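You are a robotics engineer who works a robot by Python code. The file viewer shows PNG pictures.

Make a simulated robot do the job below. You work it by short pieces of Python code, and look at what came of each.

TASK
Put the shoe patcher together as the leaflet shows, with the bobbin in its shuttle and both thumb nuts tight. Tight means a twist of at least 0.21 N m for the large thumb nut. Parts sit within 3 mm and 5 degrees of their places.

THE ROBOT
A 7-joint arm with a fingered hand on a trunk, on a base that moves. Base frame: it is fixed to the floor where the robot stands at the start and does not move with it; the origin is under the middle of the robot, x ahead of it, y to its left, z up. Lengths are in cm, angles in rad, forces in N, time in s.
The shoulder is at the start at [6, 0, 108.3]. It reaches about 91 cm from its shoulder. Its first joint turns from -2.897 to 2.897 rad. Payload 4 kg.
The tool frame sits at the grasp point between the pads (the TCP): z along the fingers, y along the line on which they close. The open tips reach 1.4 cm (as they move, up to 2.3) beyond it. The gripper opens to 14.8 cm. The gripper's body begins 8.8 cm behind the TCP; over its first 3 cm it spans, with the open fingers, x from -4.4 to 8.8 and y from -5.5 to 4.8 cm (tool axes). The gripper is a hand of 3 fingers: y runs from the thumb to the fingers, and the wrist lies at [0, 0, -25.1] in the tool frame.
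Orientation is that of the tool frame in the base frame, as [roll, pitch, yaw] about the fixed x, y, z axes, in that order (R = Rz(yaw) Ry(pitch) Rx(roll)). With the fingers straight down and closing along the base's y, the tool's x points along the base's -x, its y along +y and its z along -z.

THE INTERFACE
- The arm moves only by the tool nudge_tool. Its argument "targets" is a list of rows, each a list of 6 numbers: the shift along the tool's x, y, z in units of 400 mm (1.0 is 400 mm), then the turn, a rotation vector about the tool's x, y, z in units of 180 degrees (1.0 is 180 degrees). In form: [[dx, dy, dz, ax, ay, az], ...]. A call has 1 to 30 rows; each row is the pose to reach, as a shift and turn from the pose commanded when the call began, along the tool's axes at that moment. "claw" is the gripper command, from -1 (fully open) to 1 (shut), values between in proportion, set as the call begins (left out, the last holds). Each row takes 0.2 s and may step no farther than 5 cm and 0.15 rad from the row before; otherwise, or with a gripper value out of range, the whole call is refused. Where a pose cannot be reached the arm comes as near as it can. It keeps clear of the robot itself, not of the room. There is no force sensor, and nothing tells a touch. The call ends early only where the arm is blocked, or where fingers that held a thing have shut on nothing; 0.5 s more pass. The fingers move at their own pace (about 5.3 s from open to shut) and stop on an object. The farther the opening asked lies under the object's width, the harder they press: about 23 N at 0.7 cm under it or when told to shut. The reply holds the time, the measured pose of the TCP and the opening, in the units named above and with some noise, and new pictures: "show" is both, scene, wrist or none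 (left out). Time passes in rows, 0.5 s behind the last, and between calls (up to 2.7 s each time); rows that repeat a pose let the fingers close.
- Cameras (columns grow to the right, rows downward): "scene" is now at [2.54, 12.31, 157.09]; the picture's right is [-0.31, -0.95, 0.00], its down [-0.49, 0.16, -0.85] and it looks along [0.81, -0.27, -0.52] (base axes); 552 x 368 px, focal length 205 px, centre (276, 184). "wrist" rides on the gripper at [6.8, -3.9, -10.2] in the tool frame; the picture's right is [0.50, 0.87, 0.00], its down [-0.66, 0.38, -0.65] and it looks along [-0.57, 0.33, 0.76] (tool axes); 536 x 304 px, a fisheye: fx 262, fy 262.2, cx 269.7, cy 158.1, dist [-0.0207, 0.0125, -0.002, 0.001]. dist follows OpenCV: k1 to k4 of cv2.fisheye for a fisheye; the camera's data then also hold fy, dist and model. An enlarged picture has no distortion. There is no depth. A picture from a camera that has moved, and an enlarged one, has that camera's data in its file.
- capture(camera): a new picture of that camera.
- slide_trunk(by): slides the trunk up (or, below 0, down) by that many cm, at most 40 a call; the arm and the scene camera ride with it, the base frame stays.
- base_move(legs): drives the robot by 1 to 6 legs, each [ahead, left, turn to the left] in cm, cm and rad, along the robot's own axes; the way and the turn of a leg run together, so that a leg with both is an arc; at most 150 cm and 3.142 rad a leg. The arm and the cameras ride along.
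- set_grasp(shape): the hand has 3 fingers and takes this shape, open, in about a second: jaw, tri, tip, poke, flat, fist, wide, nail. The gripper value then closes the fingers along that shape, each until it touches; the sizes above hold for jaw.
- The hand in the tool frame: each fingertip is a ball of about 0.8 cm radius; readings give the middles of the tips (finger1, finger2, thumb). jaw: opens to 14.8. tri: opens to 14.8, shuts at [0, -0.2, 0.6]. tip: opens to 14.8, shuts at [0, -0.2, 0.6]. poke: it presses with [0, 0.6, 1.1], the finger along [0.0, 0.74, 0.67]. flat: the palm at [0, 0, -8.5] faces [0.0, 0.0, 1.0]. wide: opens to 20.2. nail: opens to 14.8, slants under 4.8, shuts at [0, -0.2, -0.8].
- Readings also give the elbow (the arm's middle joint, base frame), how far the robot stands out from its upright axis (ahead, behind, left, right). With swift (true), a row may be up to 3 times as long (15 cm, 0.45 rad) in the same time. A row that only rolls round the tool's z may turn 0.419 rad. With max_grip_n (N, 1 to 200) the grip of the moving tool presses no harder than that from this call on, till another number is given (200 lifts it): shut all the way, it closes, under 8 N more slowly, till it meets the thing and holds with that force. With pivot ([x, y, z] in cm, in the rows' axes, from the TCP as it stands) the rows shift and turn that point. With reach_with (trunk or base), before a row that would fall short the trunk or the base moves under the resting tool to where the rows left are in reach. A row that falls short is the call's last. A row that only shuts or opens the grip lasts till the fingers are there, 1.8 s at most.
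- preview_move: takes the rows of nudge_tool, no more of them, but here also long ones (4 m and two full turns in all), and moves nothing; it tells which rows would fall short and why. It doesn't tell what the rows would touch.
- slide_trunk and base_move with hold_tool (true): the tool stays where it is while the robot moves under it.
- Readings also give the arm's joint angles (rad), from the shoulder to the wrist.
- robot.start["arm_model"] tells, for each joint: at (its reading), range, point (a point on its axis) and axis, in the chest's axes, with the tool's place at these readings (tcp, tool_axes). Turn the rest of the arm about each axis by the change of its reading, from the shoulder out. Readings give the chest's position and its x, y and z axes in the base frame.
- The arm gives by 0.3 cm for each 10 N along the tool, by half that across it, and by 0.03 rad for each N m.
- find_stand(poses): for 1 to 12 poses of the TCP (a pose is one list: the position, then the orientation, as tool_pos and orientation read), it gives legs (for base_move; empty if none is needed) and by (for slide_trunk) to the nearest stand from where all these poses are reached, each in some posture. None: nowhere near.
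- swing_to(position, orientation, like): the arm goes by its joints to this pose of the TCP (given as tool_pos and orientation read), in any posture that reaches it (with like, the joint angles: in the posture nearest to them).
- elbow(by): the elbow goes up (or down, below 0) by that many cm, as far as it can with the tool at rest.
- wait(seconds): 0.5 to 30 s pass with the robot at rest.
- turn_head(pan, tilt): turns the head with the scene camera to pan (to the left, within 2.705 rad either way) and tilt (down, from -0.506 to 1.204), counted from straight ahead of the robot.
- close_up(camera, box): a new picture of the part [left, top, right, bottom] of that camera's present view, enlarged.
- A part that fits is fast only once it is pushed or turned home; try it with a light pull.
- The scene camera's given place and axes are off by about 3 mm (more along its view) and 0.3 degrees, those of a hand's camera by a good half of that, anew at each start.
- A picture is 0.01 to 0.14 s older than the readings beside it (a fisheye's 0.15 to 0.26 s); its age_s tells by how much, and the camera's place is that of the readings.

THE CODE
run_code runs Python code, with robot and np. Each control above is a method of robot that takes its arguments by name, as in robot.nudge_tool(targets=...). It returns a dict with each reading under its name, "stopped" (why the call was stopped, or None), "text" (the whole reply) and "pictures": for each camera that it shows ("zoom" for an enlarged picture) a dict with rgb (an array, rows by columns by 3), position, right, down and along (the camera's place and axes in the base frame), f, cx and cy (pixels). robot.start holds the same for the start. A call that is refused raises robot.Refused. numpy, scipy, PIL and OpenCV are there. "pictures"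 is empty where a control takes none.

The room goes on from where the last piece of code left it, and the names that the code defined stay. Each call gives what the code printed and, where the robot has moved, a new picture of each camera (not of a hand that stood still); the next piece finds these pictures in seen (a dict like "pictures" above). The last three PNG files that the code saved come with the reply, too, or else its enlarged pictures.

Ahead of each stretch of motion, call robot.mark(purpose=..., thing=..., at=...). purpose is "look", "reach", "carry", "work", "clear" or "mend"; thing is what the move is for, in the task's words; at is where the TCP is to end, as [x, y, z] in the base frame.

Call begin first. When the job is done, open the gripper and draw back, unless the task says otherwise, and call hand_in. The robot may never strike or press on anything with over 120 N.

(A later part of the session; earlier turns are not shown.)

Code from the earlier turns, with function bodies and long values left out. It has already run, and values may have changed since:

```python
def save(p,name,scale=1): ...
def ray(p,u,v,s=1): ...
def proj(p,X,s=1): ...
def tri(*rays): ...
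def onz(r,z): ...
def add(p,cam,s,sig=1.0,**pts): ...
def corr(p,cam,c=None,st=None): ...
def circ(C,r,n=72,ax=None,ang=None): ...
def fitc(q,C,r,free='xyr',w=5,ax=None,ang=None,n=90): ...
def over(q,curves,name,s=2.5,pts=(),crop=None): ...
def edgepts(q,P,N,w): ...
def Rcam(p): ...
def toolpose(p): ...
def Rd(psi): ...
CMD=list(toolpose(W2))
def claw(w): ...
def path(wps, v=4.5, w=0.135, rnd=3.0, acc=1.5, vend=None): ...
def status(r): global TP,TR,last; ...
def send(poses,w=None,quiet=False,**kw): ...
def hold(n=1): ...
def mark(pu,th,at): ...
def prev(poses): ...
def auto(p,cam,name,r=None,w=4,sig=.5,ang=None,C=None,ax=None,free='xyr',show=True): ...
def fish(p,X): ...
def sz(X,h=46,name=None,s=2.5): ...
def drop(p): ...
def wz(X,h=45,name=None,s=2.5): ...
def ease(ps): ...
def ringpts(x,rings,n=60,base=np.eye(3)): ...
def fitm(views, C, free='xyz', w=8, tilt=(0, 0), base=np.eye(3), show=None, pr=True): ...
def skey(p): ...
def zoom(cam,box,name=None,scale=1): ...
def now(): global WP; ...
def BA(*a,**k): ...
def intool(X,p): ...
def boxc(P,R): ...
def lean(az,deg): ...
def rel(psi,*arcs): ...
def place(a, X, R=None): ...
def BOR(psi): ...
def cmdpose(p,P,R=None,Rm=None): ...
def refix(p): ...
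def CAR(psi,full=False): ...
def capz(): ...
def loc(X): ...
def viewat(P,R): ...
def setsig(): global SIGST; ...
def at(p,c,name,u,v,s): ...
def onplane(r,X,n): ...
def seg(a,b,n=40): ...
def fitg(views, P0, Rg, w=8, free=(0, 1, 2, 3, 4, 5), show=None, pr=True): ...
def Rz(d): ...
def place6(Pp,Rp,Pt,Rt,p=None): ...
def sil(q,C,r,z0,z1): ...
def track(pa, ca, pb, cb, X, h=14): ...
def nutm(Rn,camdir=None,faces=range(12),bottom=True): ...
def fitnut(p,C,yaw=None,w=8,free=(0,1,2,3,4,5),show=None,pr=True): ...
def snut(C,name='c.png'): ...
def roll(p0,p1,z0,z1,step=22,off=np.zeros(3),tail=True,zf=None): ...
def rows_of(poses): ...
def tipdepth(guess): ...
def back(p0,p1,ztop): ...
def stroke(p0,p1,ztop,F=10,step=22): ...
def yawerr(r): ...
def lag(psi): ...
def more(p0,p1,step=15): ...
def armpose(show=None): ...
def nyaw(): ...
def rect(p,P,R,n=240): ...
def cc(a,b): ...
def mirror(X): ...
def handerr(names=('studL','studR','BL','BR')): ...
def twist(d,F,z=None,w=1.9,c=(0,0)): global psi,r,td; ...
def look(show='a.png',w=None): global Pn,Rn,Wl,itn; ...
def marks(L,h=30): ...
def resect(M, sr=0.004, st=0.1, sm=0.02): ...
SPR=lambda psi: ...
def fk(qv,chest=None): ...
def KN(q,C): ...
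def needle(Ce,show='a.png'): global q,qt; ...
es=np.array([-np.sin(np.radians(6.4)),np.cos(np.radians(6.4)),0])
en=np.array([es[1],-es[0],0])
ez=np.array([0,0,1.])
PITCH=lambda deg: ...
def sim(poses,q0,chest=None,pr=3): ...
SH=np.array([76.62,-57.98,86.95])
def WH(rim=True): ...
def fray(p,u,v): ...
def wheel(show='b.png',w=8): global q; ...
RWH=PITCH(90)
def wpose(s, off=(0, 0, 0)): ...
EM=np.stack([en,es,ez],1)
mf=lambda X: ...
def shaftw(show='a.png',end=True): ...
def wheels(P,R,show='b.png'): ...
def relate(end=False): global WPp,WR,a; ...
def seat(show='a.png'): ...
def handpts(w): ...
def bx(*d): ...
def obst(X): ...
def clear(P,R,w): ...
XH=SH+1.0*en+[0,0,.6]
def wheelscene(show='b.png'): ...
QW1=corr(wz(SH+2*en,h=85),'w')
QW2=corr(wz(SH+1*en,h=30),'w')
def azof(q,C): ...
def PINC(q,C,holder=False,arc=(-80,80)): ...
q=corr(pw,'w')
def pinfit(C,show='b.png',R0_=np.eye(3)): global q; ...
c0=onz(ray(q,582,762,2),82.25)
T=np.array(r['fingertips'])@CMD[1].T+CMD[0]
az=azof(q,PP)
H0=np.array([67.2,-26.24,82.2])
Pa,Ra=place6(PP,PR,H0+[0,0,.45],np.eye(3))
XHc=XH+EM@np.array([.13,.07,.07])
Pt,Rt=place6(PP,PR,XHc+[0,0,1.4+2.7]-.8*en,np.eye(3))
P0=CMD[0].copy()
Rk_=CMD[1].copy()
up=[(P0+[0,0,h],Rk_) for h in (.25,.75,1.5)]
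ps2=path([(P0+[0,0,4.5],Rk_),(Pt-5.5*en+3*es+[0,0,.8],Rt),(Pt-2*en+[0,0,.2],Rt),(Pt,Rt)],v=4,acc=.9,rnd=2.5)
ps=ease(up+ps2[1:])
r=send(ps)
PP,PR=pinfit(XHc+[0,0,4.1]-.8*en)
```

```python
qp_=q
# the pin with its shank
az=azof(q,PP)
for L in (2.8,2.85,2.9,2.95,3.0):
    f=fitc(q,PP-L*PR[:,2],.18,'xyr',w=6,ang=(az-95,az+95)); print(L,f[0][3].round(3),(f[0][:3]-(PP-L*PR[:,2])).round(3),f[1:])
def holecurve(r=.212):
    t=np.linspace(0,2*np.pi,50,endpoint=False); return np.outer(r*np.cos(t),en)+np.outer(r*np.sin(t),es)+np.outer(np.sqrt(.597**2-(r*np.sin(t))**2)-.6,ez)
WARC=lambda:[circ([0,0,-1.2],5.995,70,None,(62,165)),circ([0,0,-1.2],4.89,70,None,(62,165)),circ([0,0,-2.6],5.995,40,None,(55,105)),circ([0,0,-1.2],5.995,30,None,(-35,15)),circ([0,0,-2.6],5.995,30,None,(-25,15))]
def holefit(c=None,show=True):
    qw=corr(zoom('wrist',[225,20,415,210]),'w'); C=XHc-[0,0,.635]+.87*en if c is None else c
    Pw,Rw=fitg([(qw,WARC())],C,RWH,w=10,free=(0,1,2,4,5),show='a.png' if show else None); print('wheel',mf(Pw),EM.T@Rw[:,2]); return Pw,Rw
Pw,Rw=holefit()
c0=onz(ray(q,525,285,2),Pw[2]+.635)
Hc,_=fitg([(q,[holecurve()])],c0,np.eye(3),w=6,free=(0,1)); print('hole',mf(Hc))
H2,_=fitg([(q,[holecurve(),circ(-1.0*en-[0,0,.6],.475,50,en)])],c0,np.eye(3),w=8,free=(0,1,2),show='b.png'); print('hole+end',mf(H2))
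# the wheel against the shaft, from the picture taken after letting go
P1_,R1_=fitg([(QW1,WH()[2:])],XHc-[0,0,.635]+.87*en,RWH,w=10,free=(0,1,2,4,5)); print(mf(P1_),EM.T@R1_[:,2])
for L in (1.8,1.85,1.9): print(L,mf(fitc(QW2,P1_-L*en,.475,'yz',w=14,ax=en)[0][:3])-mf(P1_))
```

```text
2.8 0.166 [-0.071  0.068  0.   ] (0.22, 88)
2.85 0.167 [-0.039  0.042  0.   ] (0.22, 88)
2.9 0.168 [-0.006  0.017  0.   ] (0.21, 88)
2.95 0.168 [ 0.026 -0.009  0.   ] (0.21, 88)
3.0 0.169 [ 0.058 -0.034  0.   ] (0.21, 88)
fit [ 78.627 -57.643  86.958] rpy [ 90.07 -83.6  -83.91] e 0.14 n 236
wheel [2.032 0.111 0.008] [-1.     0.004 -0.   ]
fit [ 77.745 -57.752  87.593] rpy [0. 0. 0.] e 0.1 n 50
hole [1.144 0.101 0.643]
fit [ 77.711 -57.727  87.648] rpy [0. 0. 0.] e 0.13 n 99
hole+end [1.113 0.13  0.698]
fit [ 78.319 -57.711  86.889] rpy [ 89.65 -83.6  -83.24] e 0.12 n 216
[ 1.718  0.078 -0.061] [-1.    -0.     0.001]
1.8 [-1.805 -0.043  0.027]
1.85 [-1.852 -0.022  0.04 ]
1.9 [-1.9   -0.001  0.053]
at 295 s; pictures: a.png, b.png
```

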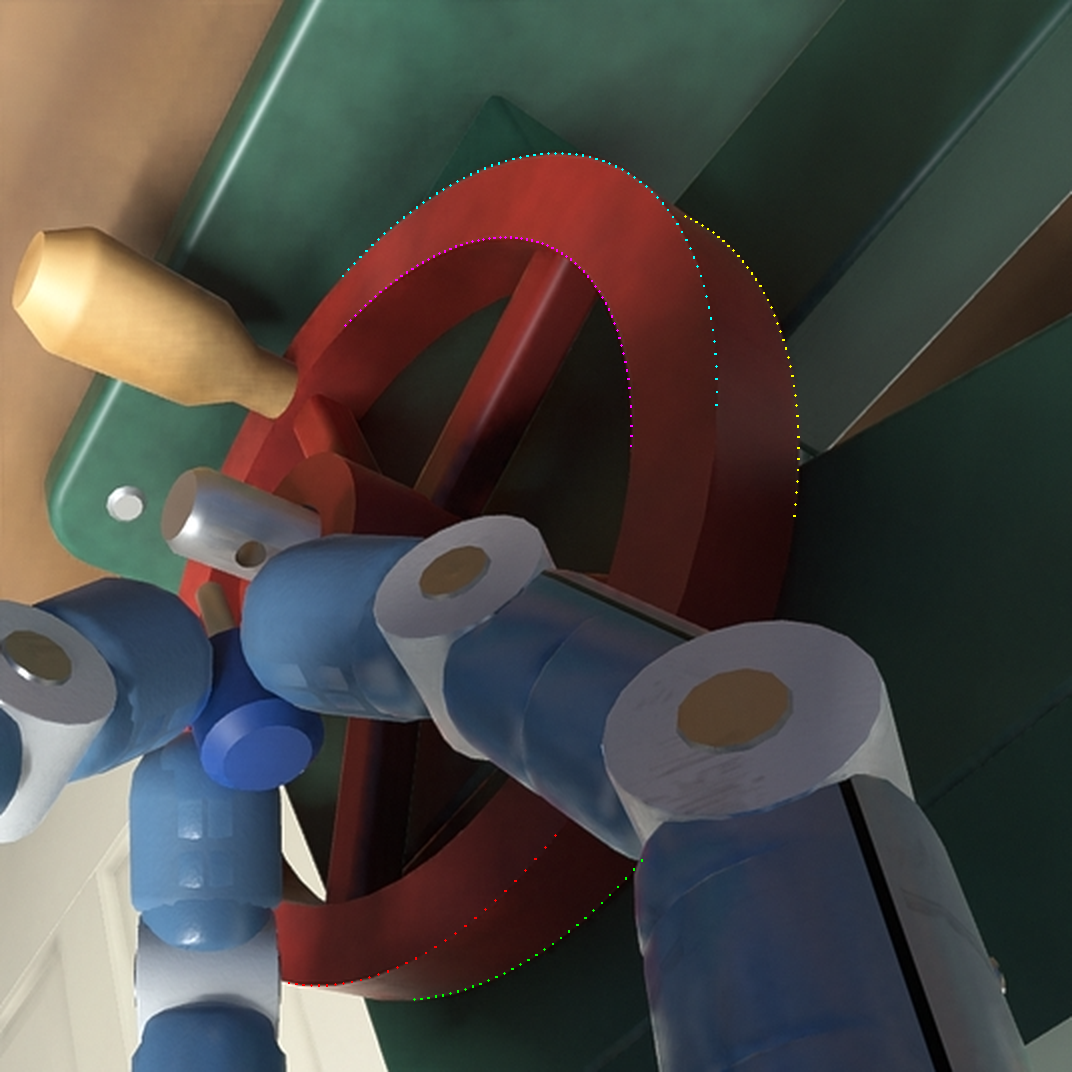

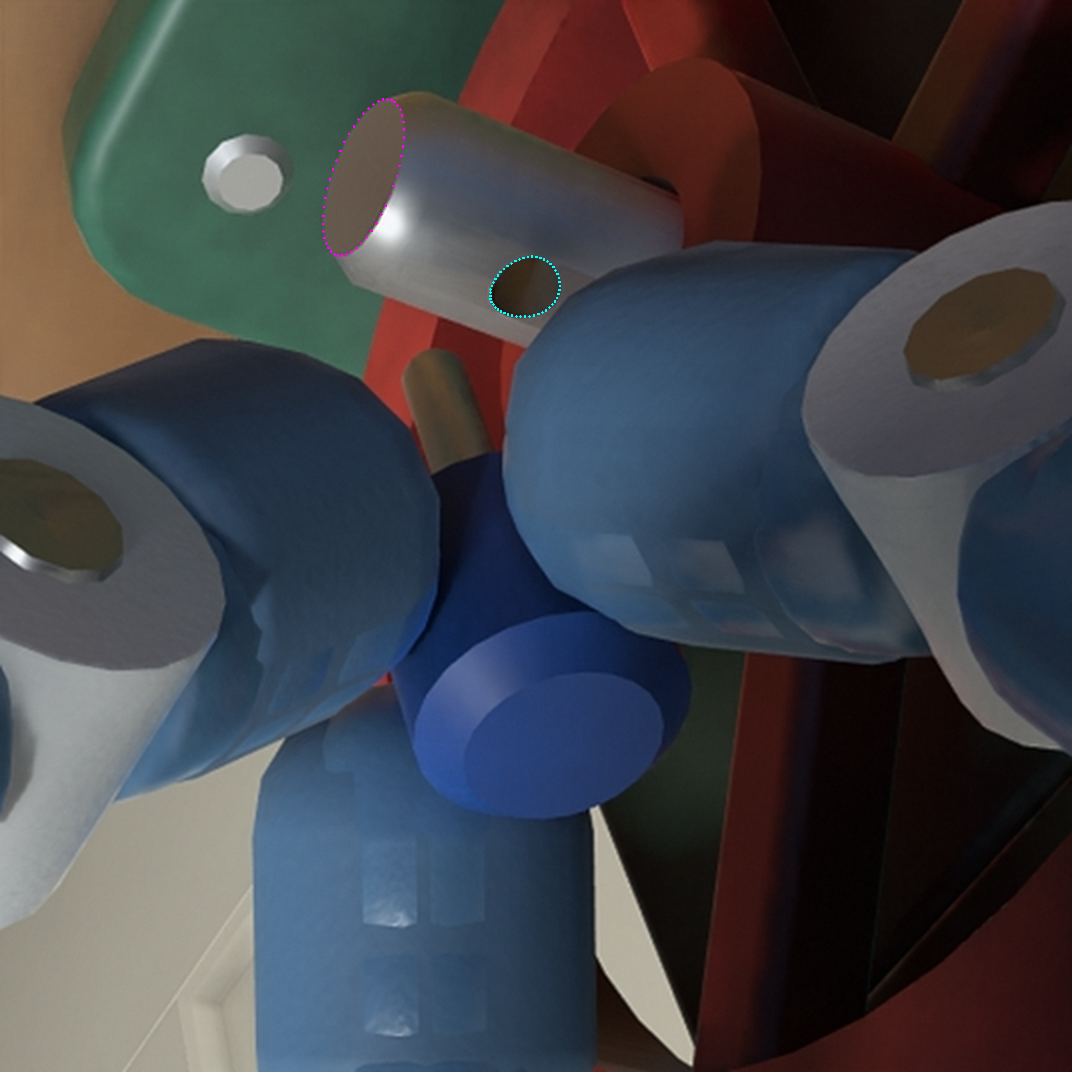

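```python
def pinfit2(C,R0_=np.eye(3),show='b.png',shank=True):
    P,R=pinfit(C,show,R0_); az=azof(q,P)
    cs=[circ([0,0,0],.497,60),circ([0,0,-.2],.696,50,None,(az-100,az+70)),circ([0,0,-1.4],.696,12,None,(az-8,az+12))]
    if shank: cs+=[circ([0,0,-2.92],.168,30,None,(az-95,az+95))]
    P,R=fitg([(q,cs)],P,R,w=5,free=(0,1,2,3,4),show=show); print('tip',mf(P-3.0*R[:,2]),'top',mf(P)); return P,R
PP,PR=pinfit2(PP,PR)
HT=SH+EM@np.array([1.135,.10,.66])
Pt,Rt=place6(PP,PR,HT+[0,0,3.42],np.eye(3)); print(np.degrees(np.arccos(-Rt[2,2])),clear(Pt-(HT-XH),Rt,1.4)[:2])
r=send(ease(path([(Pt+[0,0,.3],Rt),(Pt,Rt)],v=.35,w=.03,acc=.25,rnd=.25)))
PP,PR=pinfit2(HT+[0,0,3.42])
Pw,Rw=holefit(Pw)
E_,_=fitg([(q,[circ(-1.0*en-[0,0,.6],.475,50,en)])],np.r_[HT[:2],Pw[2]+.65],np.eye(3),w=12,free=(0,1)); print('hole from the end face',mf(E_))
```

```text
fit [ 76.959 -57.894  91.721] rpy [-0.13  1.93 -0.  ] e 0.12 n 116
pinch point in tool [0.007 0.431 0.365]
fit [ 76.961 -57.896  91.719] rpy [0.03 1.86 0.  ] e 0.14 n 142
tip [0.252 0.058 1.771] top [0.348 0.046 4.769]
14.936344698907476 [(0.16, 'rim', 'djoint'), (0.6, 'spoke', 'djoint')]
t 296.7 stop None tool [ 77.181 -57.857  90.883] err [-0.047 -0.037  0.16 ] rot(mrad) [-4.2  0.9  1.4] read [-0.071  0.017 -0.173] w 1.16
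  tips [[1.31, 0.66, 0.66], [-1.23, 0.68, 0.56], [-0.02, -1.38, 0.58]] q [0.133, 0.857, -0.346, 1.272, 0.468, 0.843, -0.613] trunk [-51.8, 7.2]
fit [ 77.925 -57.735  90.997] rpy [ 0.73 -1.29 -0.01] e 0.15 n 130
pinch point in tool [0.01  0.62  0.451]
fit [ 77.93  -57.738  90.992] rpy [ 1.01 -1.44 -0.01] e 0.17 n 140
tip [1.41  0.138 1.043] top [1.329 0.094 4.042]
fit [ 78.635 -57.675  86.896] rpy [ 89.81 -83.6  -83.55] e 0.15 n 235
wheel [ 2.036  0.079 -0.054] [-1.     0.002  0.   ]
fit [ 77.741 -57.779  87.546] rpy [0. 0. 0.] e 0.1 n 47
hole from the end face [1.137 0.075 0.596]
at 297 s; pictures: scene, wrist, b.png, a.png
```

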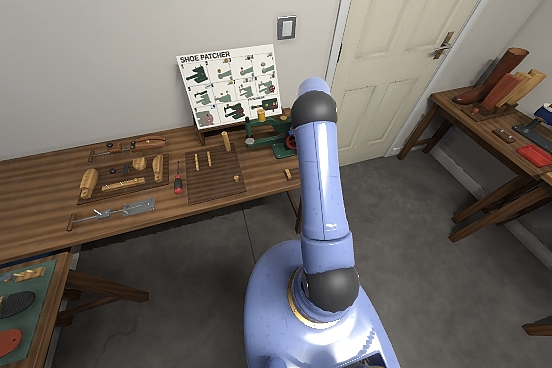

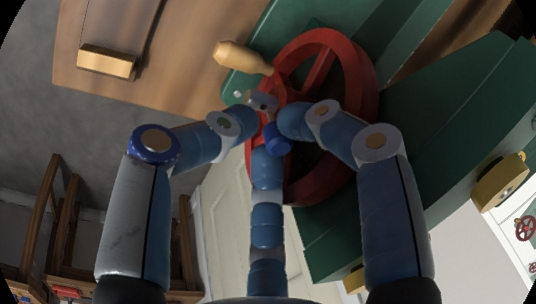

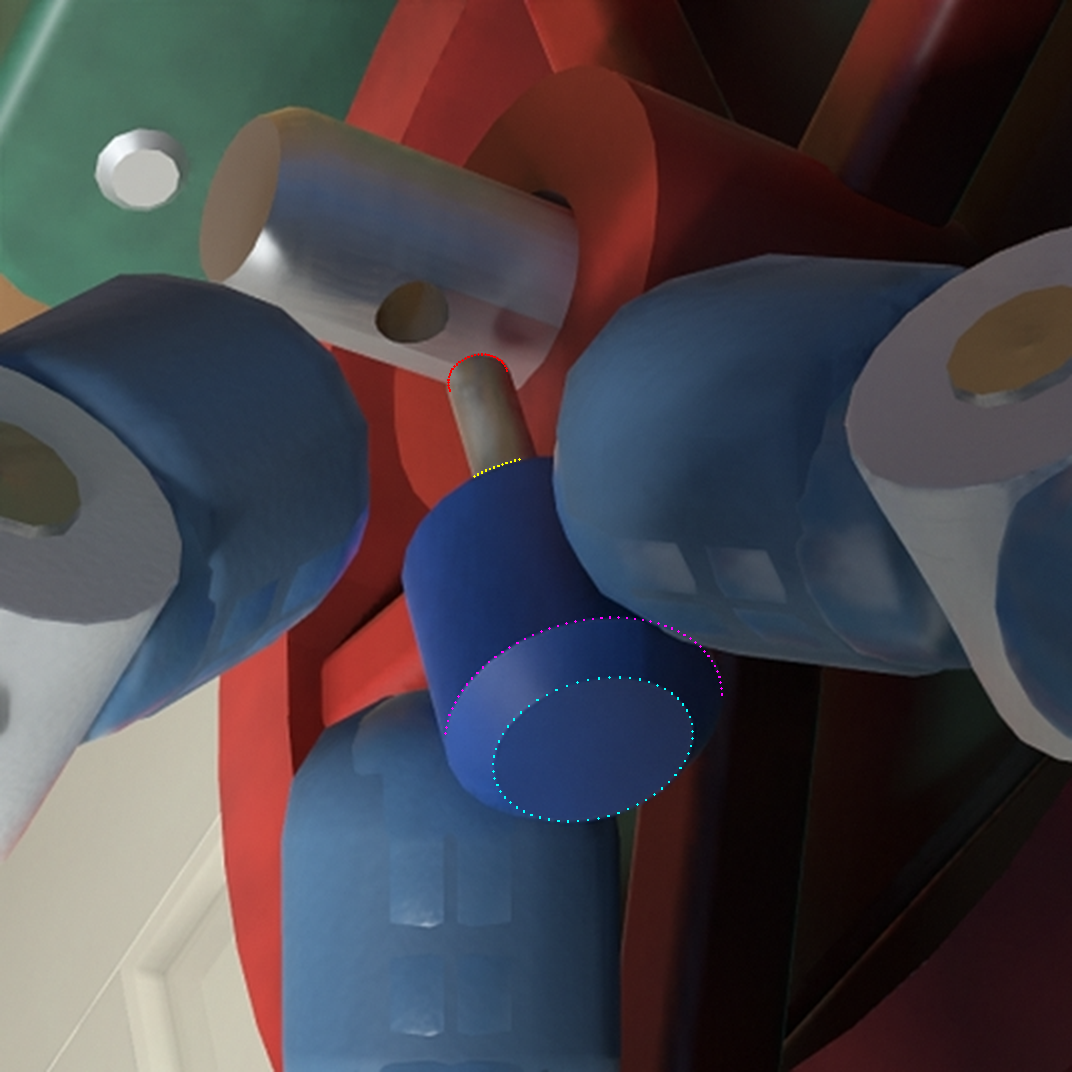

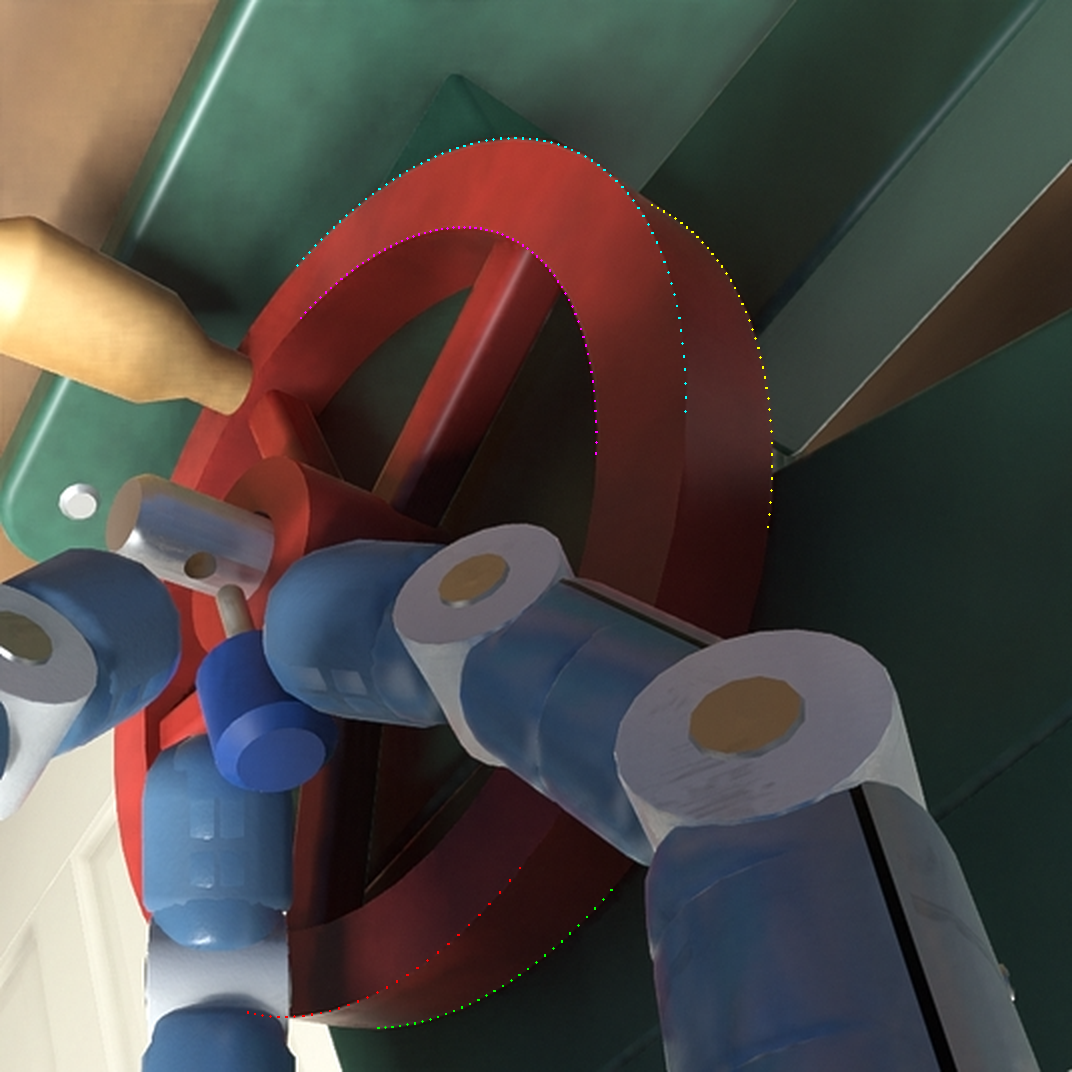

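```python
HT=SH+EM@np.array([1.138,.08,.61])
Pt,Rt=place6(PP,PR,HT+[0,0,3.35],np.eye(3))
r=send(ease(path([(Pt,Rt)],v=.3,w=.025,acc=.3)))
PP,PR=pinfit2(HT+[0,0,3.35])
Pw,Rw=holefit(Pw,show=False)
E_,_=fitg([(q,[circ(-1.0*en-[0,0,.6],.475,50,en)])],np.r_[HT[:2],Pw[2]+.65],np.eye(3),w=12,free=(0,1)); print('hole from the end face',mf(E_))
```

```text
t 298.2 stop None tool [ 76.959 -57.913  90.605] err [-0.075 -0.054 -0.056] rot(mrad) [-0.2  1.3 -0.5] read [-0.059  0.073 -0.005] w 1.2
  tips [[1.24, 0.73, 0.71], [-1.29, 0.82, 0.62], [-0.02, -1.38, 0.58]] q [0.122, 0.867, -0.36, 1.253, 0.45, 0.869, -0.593] trunk [-51.8, 7.2]
fit [ 77.761 -57.763  90.919] rpy [ 0.31 -0.07 -0.  ] e 0.11 n 127
pinch point in tool [0.021 0.647 0.454]
fit [ 77.758 -57.761  90.922] rpy [ 0.41 -0.01 -0.  ] e 0.16 n 141
tip [1.158 0.112 0.972] top [1.156 0.091 3.972]
fit [ 78.594 -57.732  86.929] rpy [ 88.38 -83.58 -82.24] e 0.14 n 235
wheel [ 1.989  0.026 -0.021] [-1.     0.004  0.003]
fit [ 77.701 -57.832  87.579] rpy [0. 0. 0.] e 0.17 n 45
hole from the end face [1.09  0.027 0.629]
at 298 s; pictures: scene, wrist, b.png
```

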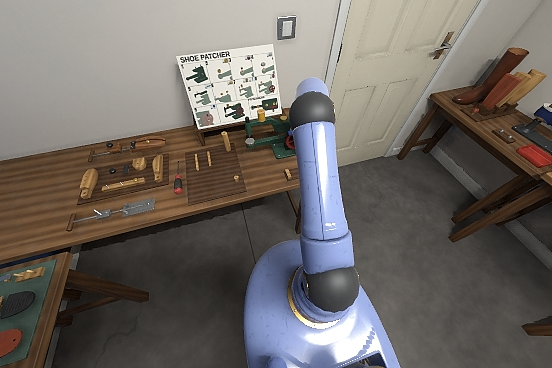

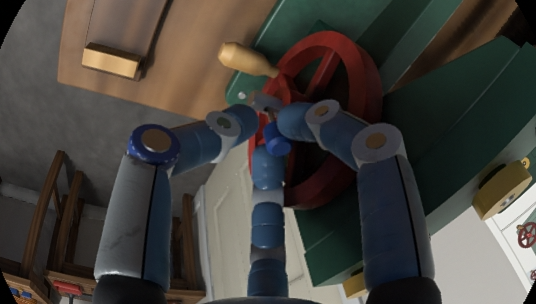

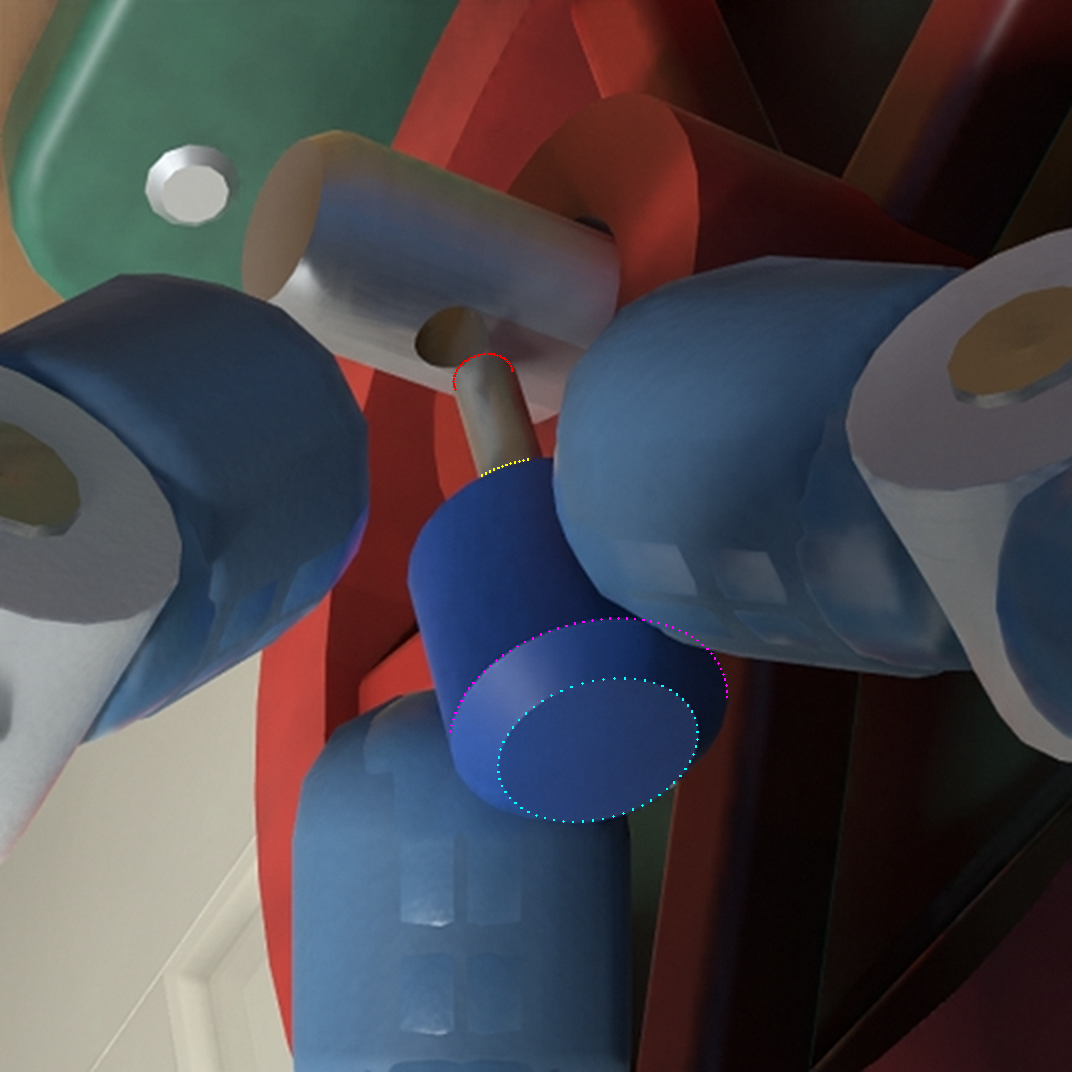

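```python
d=EM@np.array([-.055,-.062,0]); P1=CMD[0]+d
r=send(ease(path([(P1-[0,0,.08],None),(P1-[0,0,.7],None)],v=.2,acc=.3,rnd=.05)))
e=PP+d-[0,0,.7]; print('expect',mf(e))
PP,PR=pinfit2(e,shank=False)
Pw,Rw=holefit(Pw,show=False)
```

```text
t 300.0 stop None tool [ 76.941 -57.994  89.995] err [-0.045 -0.067  0.034] rot(mrad) [2.3 0.6 0.4] read [-0.021  0.124 -0.095] w 1.17
  tips [[1.18, 0.78, 0.59], [-1.25, 0.74, 0.67], [-0.02, -1.38, 0.58]] q [0.127, 0.876, -0.354, 1.26, 0.454, 0.853, -0.6] trunk [-51.8, 7.2]
expect [1.101 0.029 3.272]
fit [ 77.185 -57.824  90.329] rpy [ 1.79 -8.52 -0.12] e 0.2 n 131
pinch point in tool [0.09  0.244 0.238]
fit [ 77.215 -57.846  90.291] rpy [ 2.32 -9.21 -0.2 ] e 0.15 n 110
tip [1.097 0.132 0.382] top [0.606 0.067 3.341]
fit [ 78.625 -57.655  86.919] rpy [ 88.97 -83.59 -82.82] e 0.15 n 209
wheel [ 2.029  0.099 -0.031] [-1.     0.004  0.002]
at 300 s; pictures: scene, wrist, b.png
```

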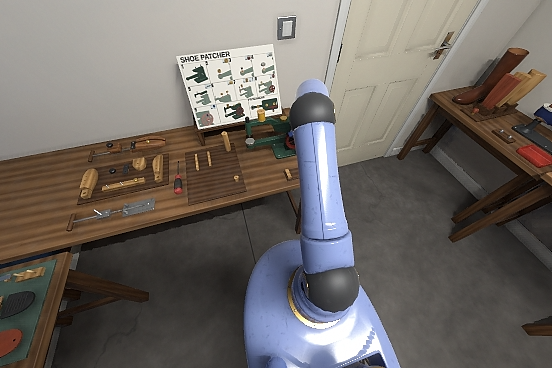

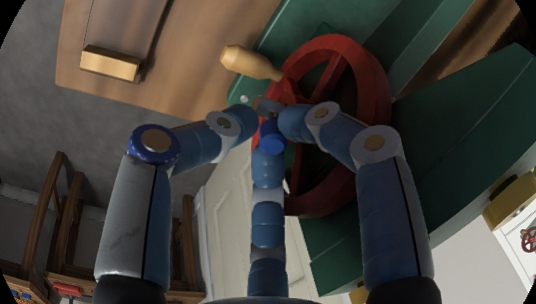

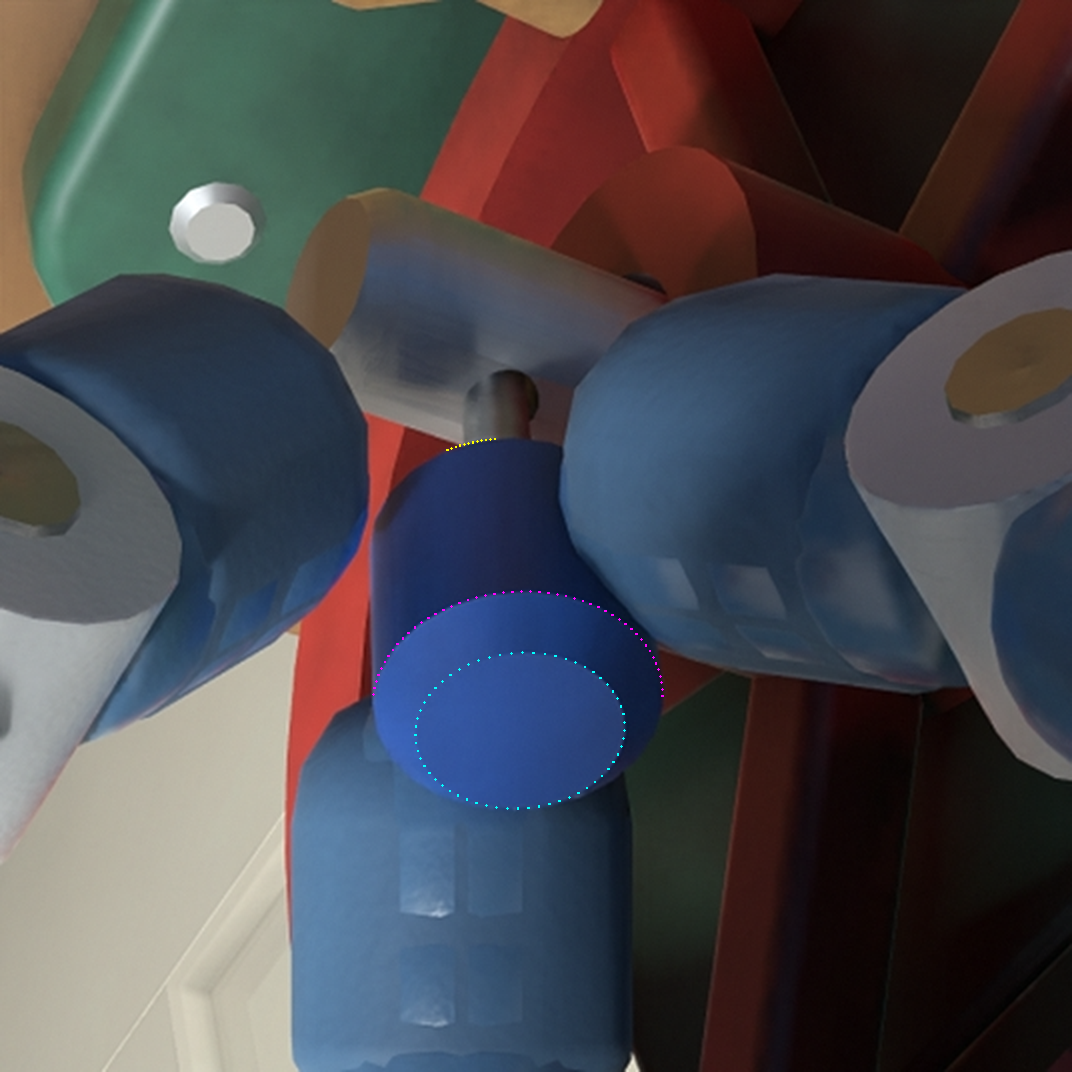

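```python
HT=SH+EM@np.array([1.135,.085,.62])
F=CMD[0]+CMD[1]@np.array([0,.76,.63])
print('now',np.degrees(np.arccos(-CMD[1][2,2])),clear(CMD[0]-(HT-XH),CMD[1],1.5)[:3])
dR=PITCH(3); Rt=dR@CMD[1]; Pt=F+EM@np.array([.41,.02,.03])+dR@(CMD[0]-F)
for h in (0,.4,.6,.8): print(h,clear(Pt-(HT-XH)-[0,0,h],Rt,1.5)[:3],clear(Pt-(HT-XH)-[0,0,h],Rt,2.0)[:1])
mark('mend','pin',Pt)
r=send(ease(path([(Pt,Rt)],v=.2,w=.025,acc=.3)))
PP,PR=pinfit2(PP+.5*en,shank=False)
T=np.array(r['fingertips'])@CMD[1].T+CMD[0]
for t in T:
    d=PR.T@(t-PP); print('radial',np.hypot(*d[:2]).round(2),'az',np.degrees(np.arctan2(d[1],d[0])).round(),'below top',-d[2].round(2))
Pw,Rw=holefit(Pw,show=True)
```

```text
now 13.405176407830796 [(0.36, 'rim', 'djoint'), (0.61, 'spoke', 'djoint'), (0.88, 'hub', 'tip')]
0 [(0.03, 'rim', 'djoint'), (0.29, 'spoke', 'djoint'), (0.76, 'hub', 'tip')] [(-0.08, 'rim', 'djoint')]
0.4 [(0.04, 'rim', 'djoint'), (0.28, 'spoke', 'djoint'), (0.42, 'hub', 'tip')] [(-0.07, 'rim', 'djoint')]
0.6 [(0.07, 'rim', 'djoint'), (0.24, 'shaft', 'tip'), (0.27, 'hub', 'tip')] [(-0.07, 'rim', 'djoint')]
0.8 [(0.1, 'shaft', 'tip'), (0.11, 'hub', 'tip'), (0.11, 'rim', 'djoint')] [(-0.04, 'rim', 'djoint')]
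t 301.2 stop None tool [ 77.276 -57.961  90.009] err [-0.093 -0.097  0.065] rot(mrad) [0.1 0.4 0.5] read [ 0.164 -0.019 -0.179] w 1.19
  tips [[1.2, 0.56, 0.55], [-1.25, 0.74, 0.67], [-0.02, -1.38, 0.58]] q [0.136, 0.853, -0.332, 1.311, 0.478, 0.778, -0.634] trunk [-51.8, 7.2]
fit [ 77.576 -57.88   90.37 ] rpy [ 2.99 -1.88 -0.06] e 0.16 n 145
pinch point in tool [-0.011  0.18   0.181]
fit [ 77.589 -57.89   90.355] rpy [ 3.26 -2.28 -0.07] e 0.11 n 119
tip [1.111 0.138 0.413] top [ 0.974 -0.018  3.405]
radial 1.28 az 76.0 below top 0.88
radial 1.4 az -56.0 below top 0.8
radial 1.44 az -172.0 below top 1.29
fit [ 78.639 -57.65   86.981] rpy [ 90.09 -83.6  -83.85] e 0.16 n 219
wheel [2.043 0.103 0.031] [-1.     0.003 -0.   ]
at 301 s; pictures: scene, wrist, b.png, a.png
```

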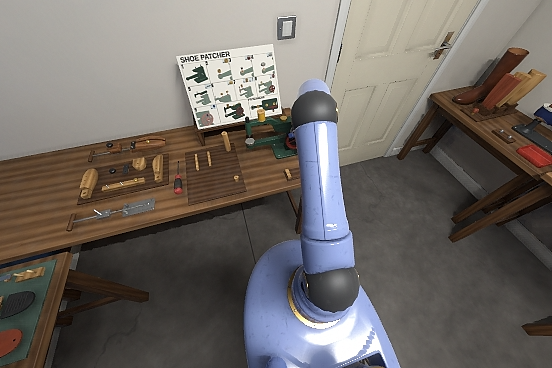

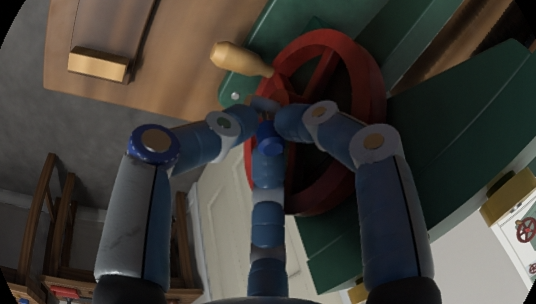

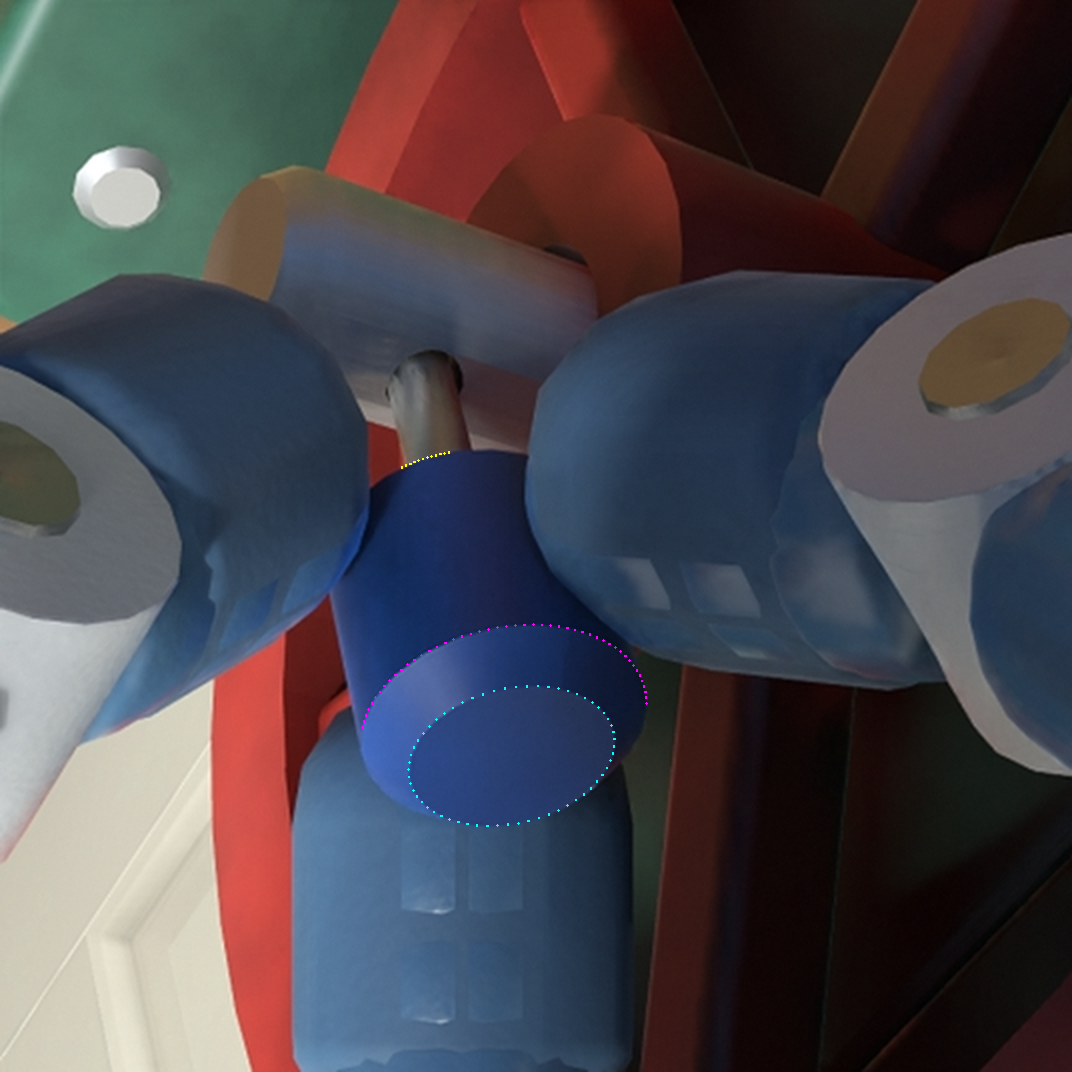

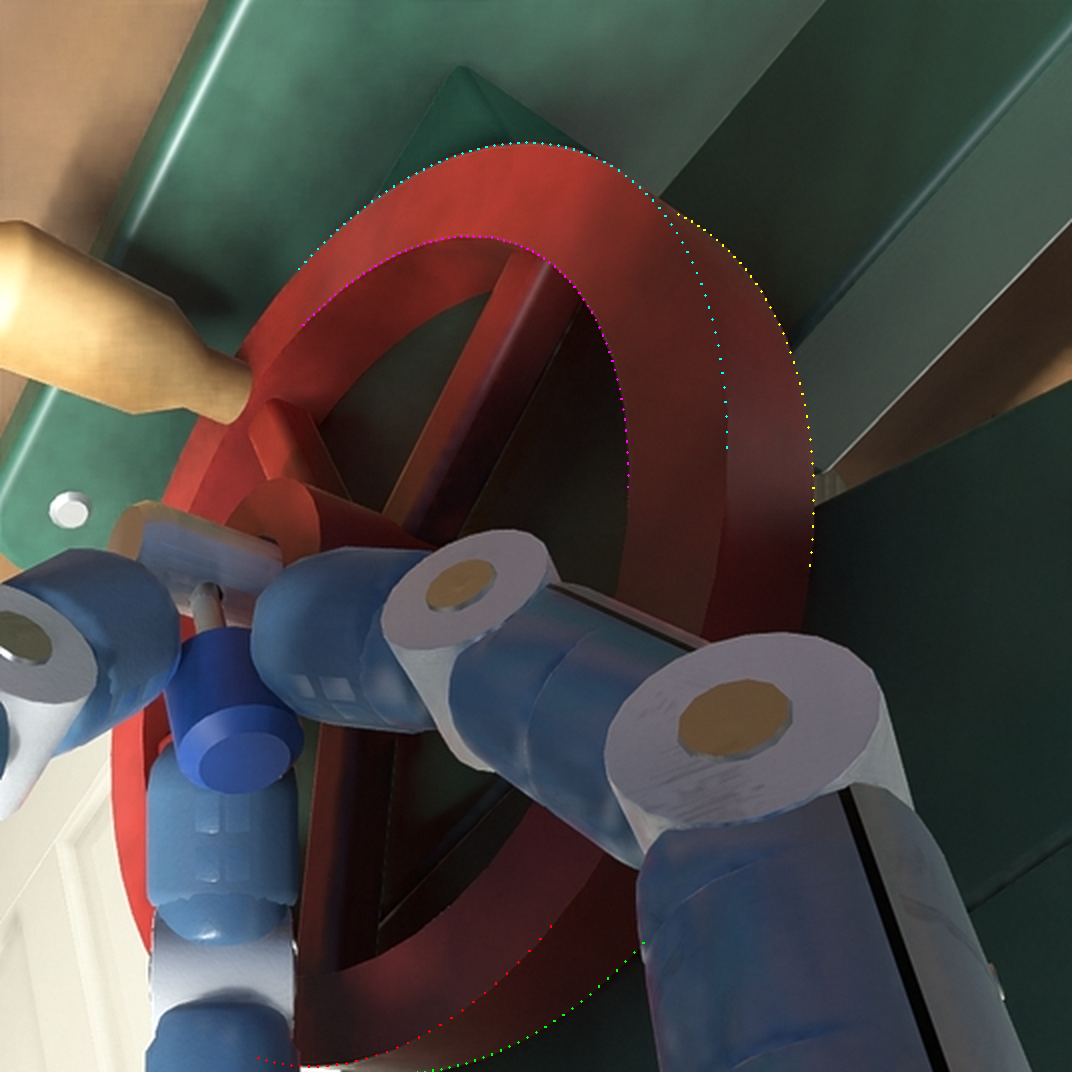

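```python
d=EM@np.array([.09,.07,0]); P1=CMD[0]+d
mark('carry','pin',P1-[0,0,.72])
r=send(ease(path([(P1-[0,0,.08],None),(P1-[0,0,.72],None)],v=.2,acc=.3,rnd=.05)))
e=PP+d*1.4-[0,0,.72]; print('expect',mf(e))
PP,PR=pinfit2(e,shank=False)
Pw,Rw=holefit(Pw,show=True)
```

```text
t 303.2 stop None tool [ 77.291 -57.821  89.199] err [-0.16  -0.036 -0.025] rot(mrad) [1.6 0.5 1.5] read [0.049 0.131 0.031] w 1.19
  tips [[1.14, 0.68, 0.6], [-1.18, 0.69, 0.57], [-0.02, -1.38, 0.58]] q [0.136, 0.864, -0.328, 1.312, 0.482, 0.766, -0.634] trunk [-51.8, 7.2]
expect [1.1   0.08  2.685]
fit [ 77.375 -57.71   90.052] rpy [-1.43 -5.98  0.08] e 0.15 n 150
pinch point in tool [ 0.06   0.068 -0.274]
fit [ 77.385 -57.717  90.041] rpy [-1.32 -6.27  0.07] e 0.1 n 120
tip [1.108 0.071 0.11 ] top [0.79  0.176 3.091]
fit [ 78.626 -57.711  86.884] rpy [ 89.77 -83.6  -83.53] e 0.13 n 183
wheel [ 2.024  0.044 -0.066] [-1.     0.003  0.   ]
at 303 s; pictures: scene, wrist, b.png, a.png
```

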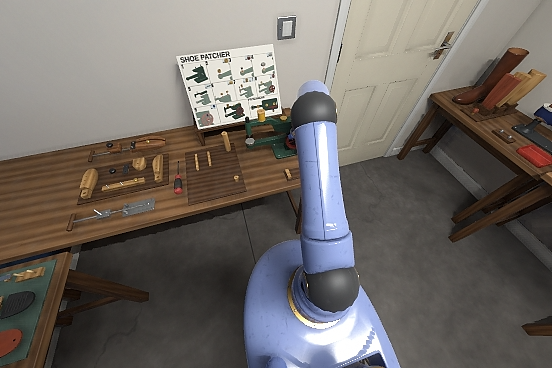

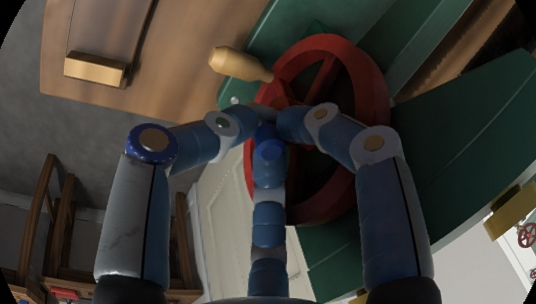

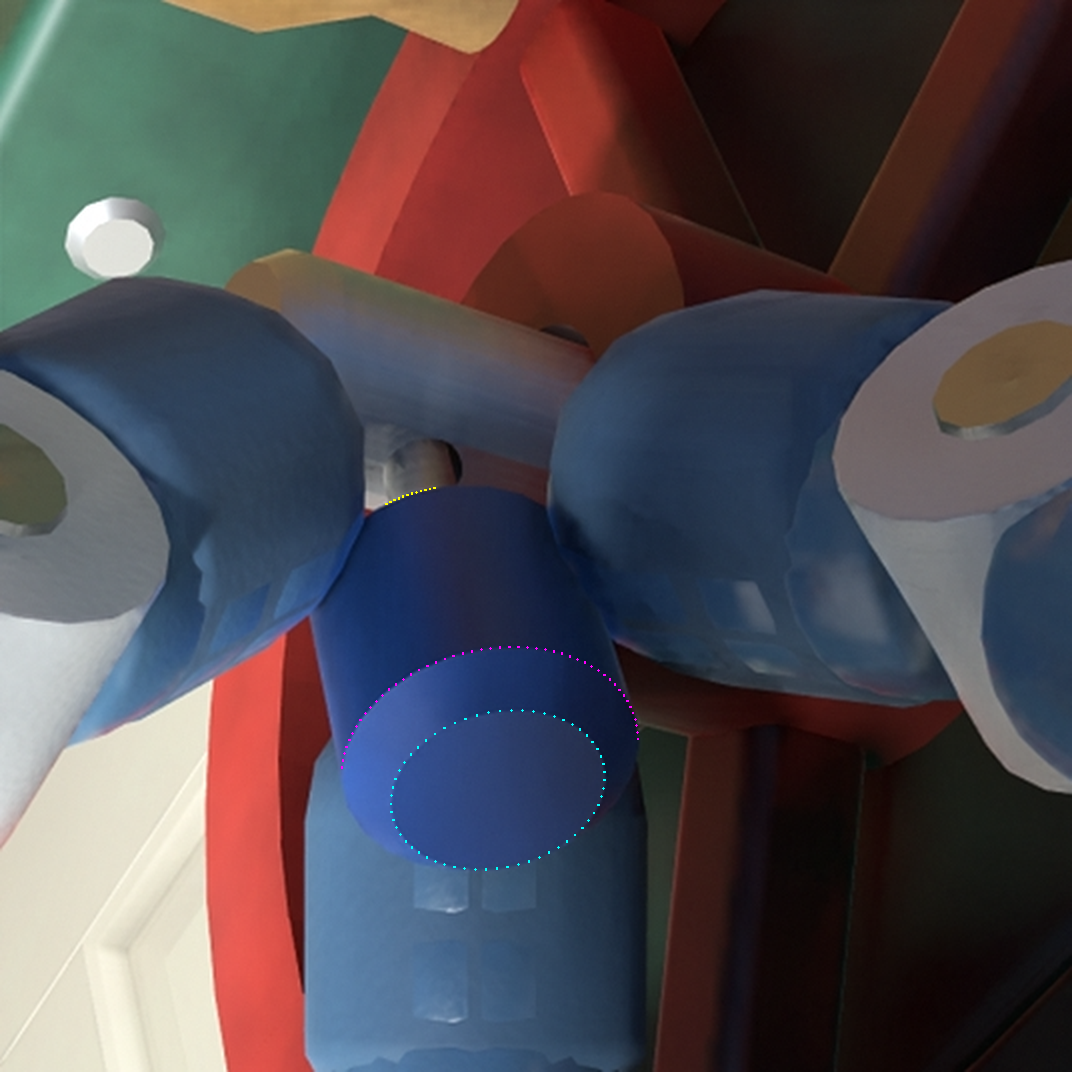

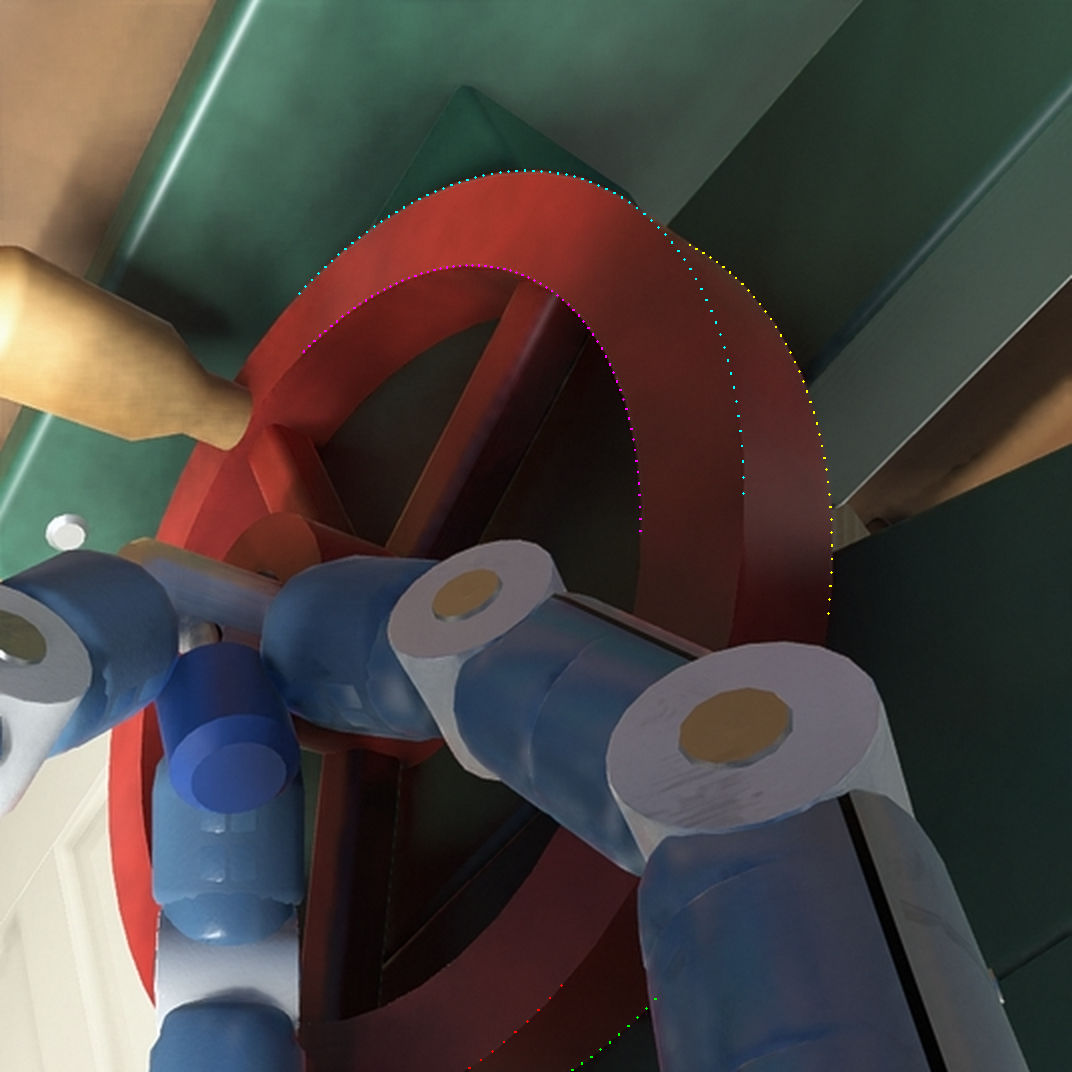

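```python
P1=CMD[0]+EM@np.array([-.17,0,.05])
mark('clear','pin',P1)
r=send([(CMD[0]*.6+P1*.4,CMD[1]),(P1,CMD[1])],w=2.2)
now(); pw=zoom('wrist',[225,80,325,180],'a.png',2); q=corr(pw,'w')
```

```text
t 304.2 stop None tool [ 77.118 -57.83   89.331] err [-0.164 -0.027  0.058] rot(mrad) [ 0.7 -0.5  1.3] read [ 0.082  0.12  -0.091] w 2.28
  tips [[1.68, 0.83, 0.67], [-1.61, 0.98, 0.6], [0.03, -1.98, 0.59]] q [0.138, 0.857, -0.326, 1.323, 0.482, 0.761, -0.637] trunk [-51.8, 7.2]
at 304 s; pictures: scene, wrist, a.png
```

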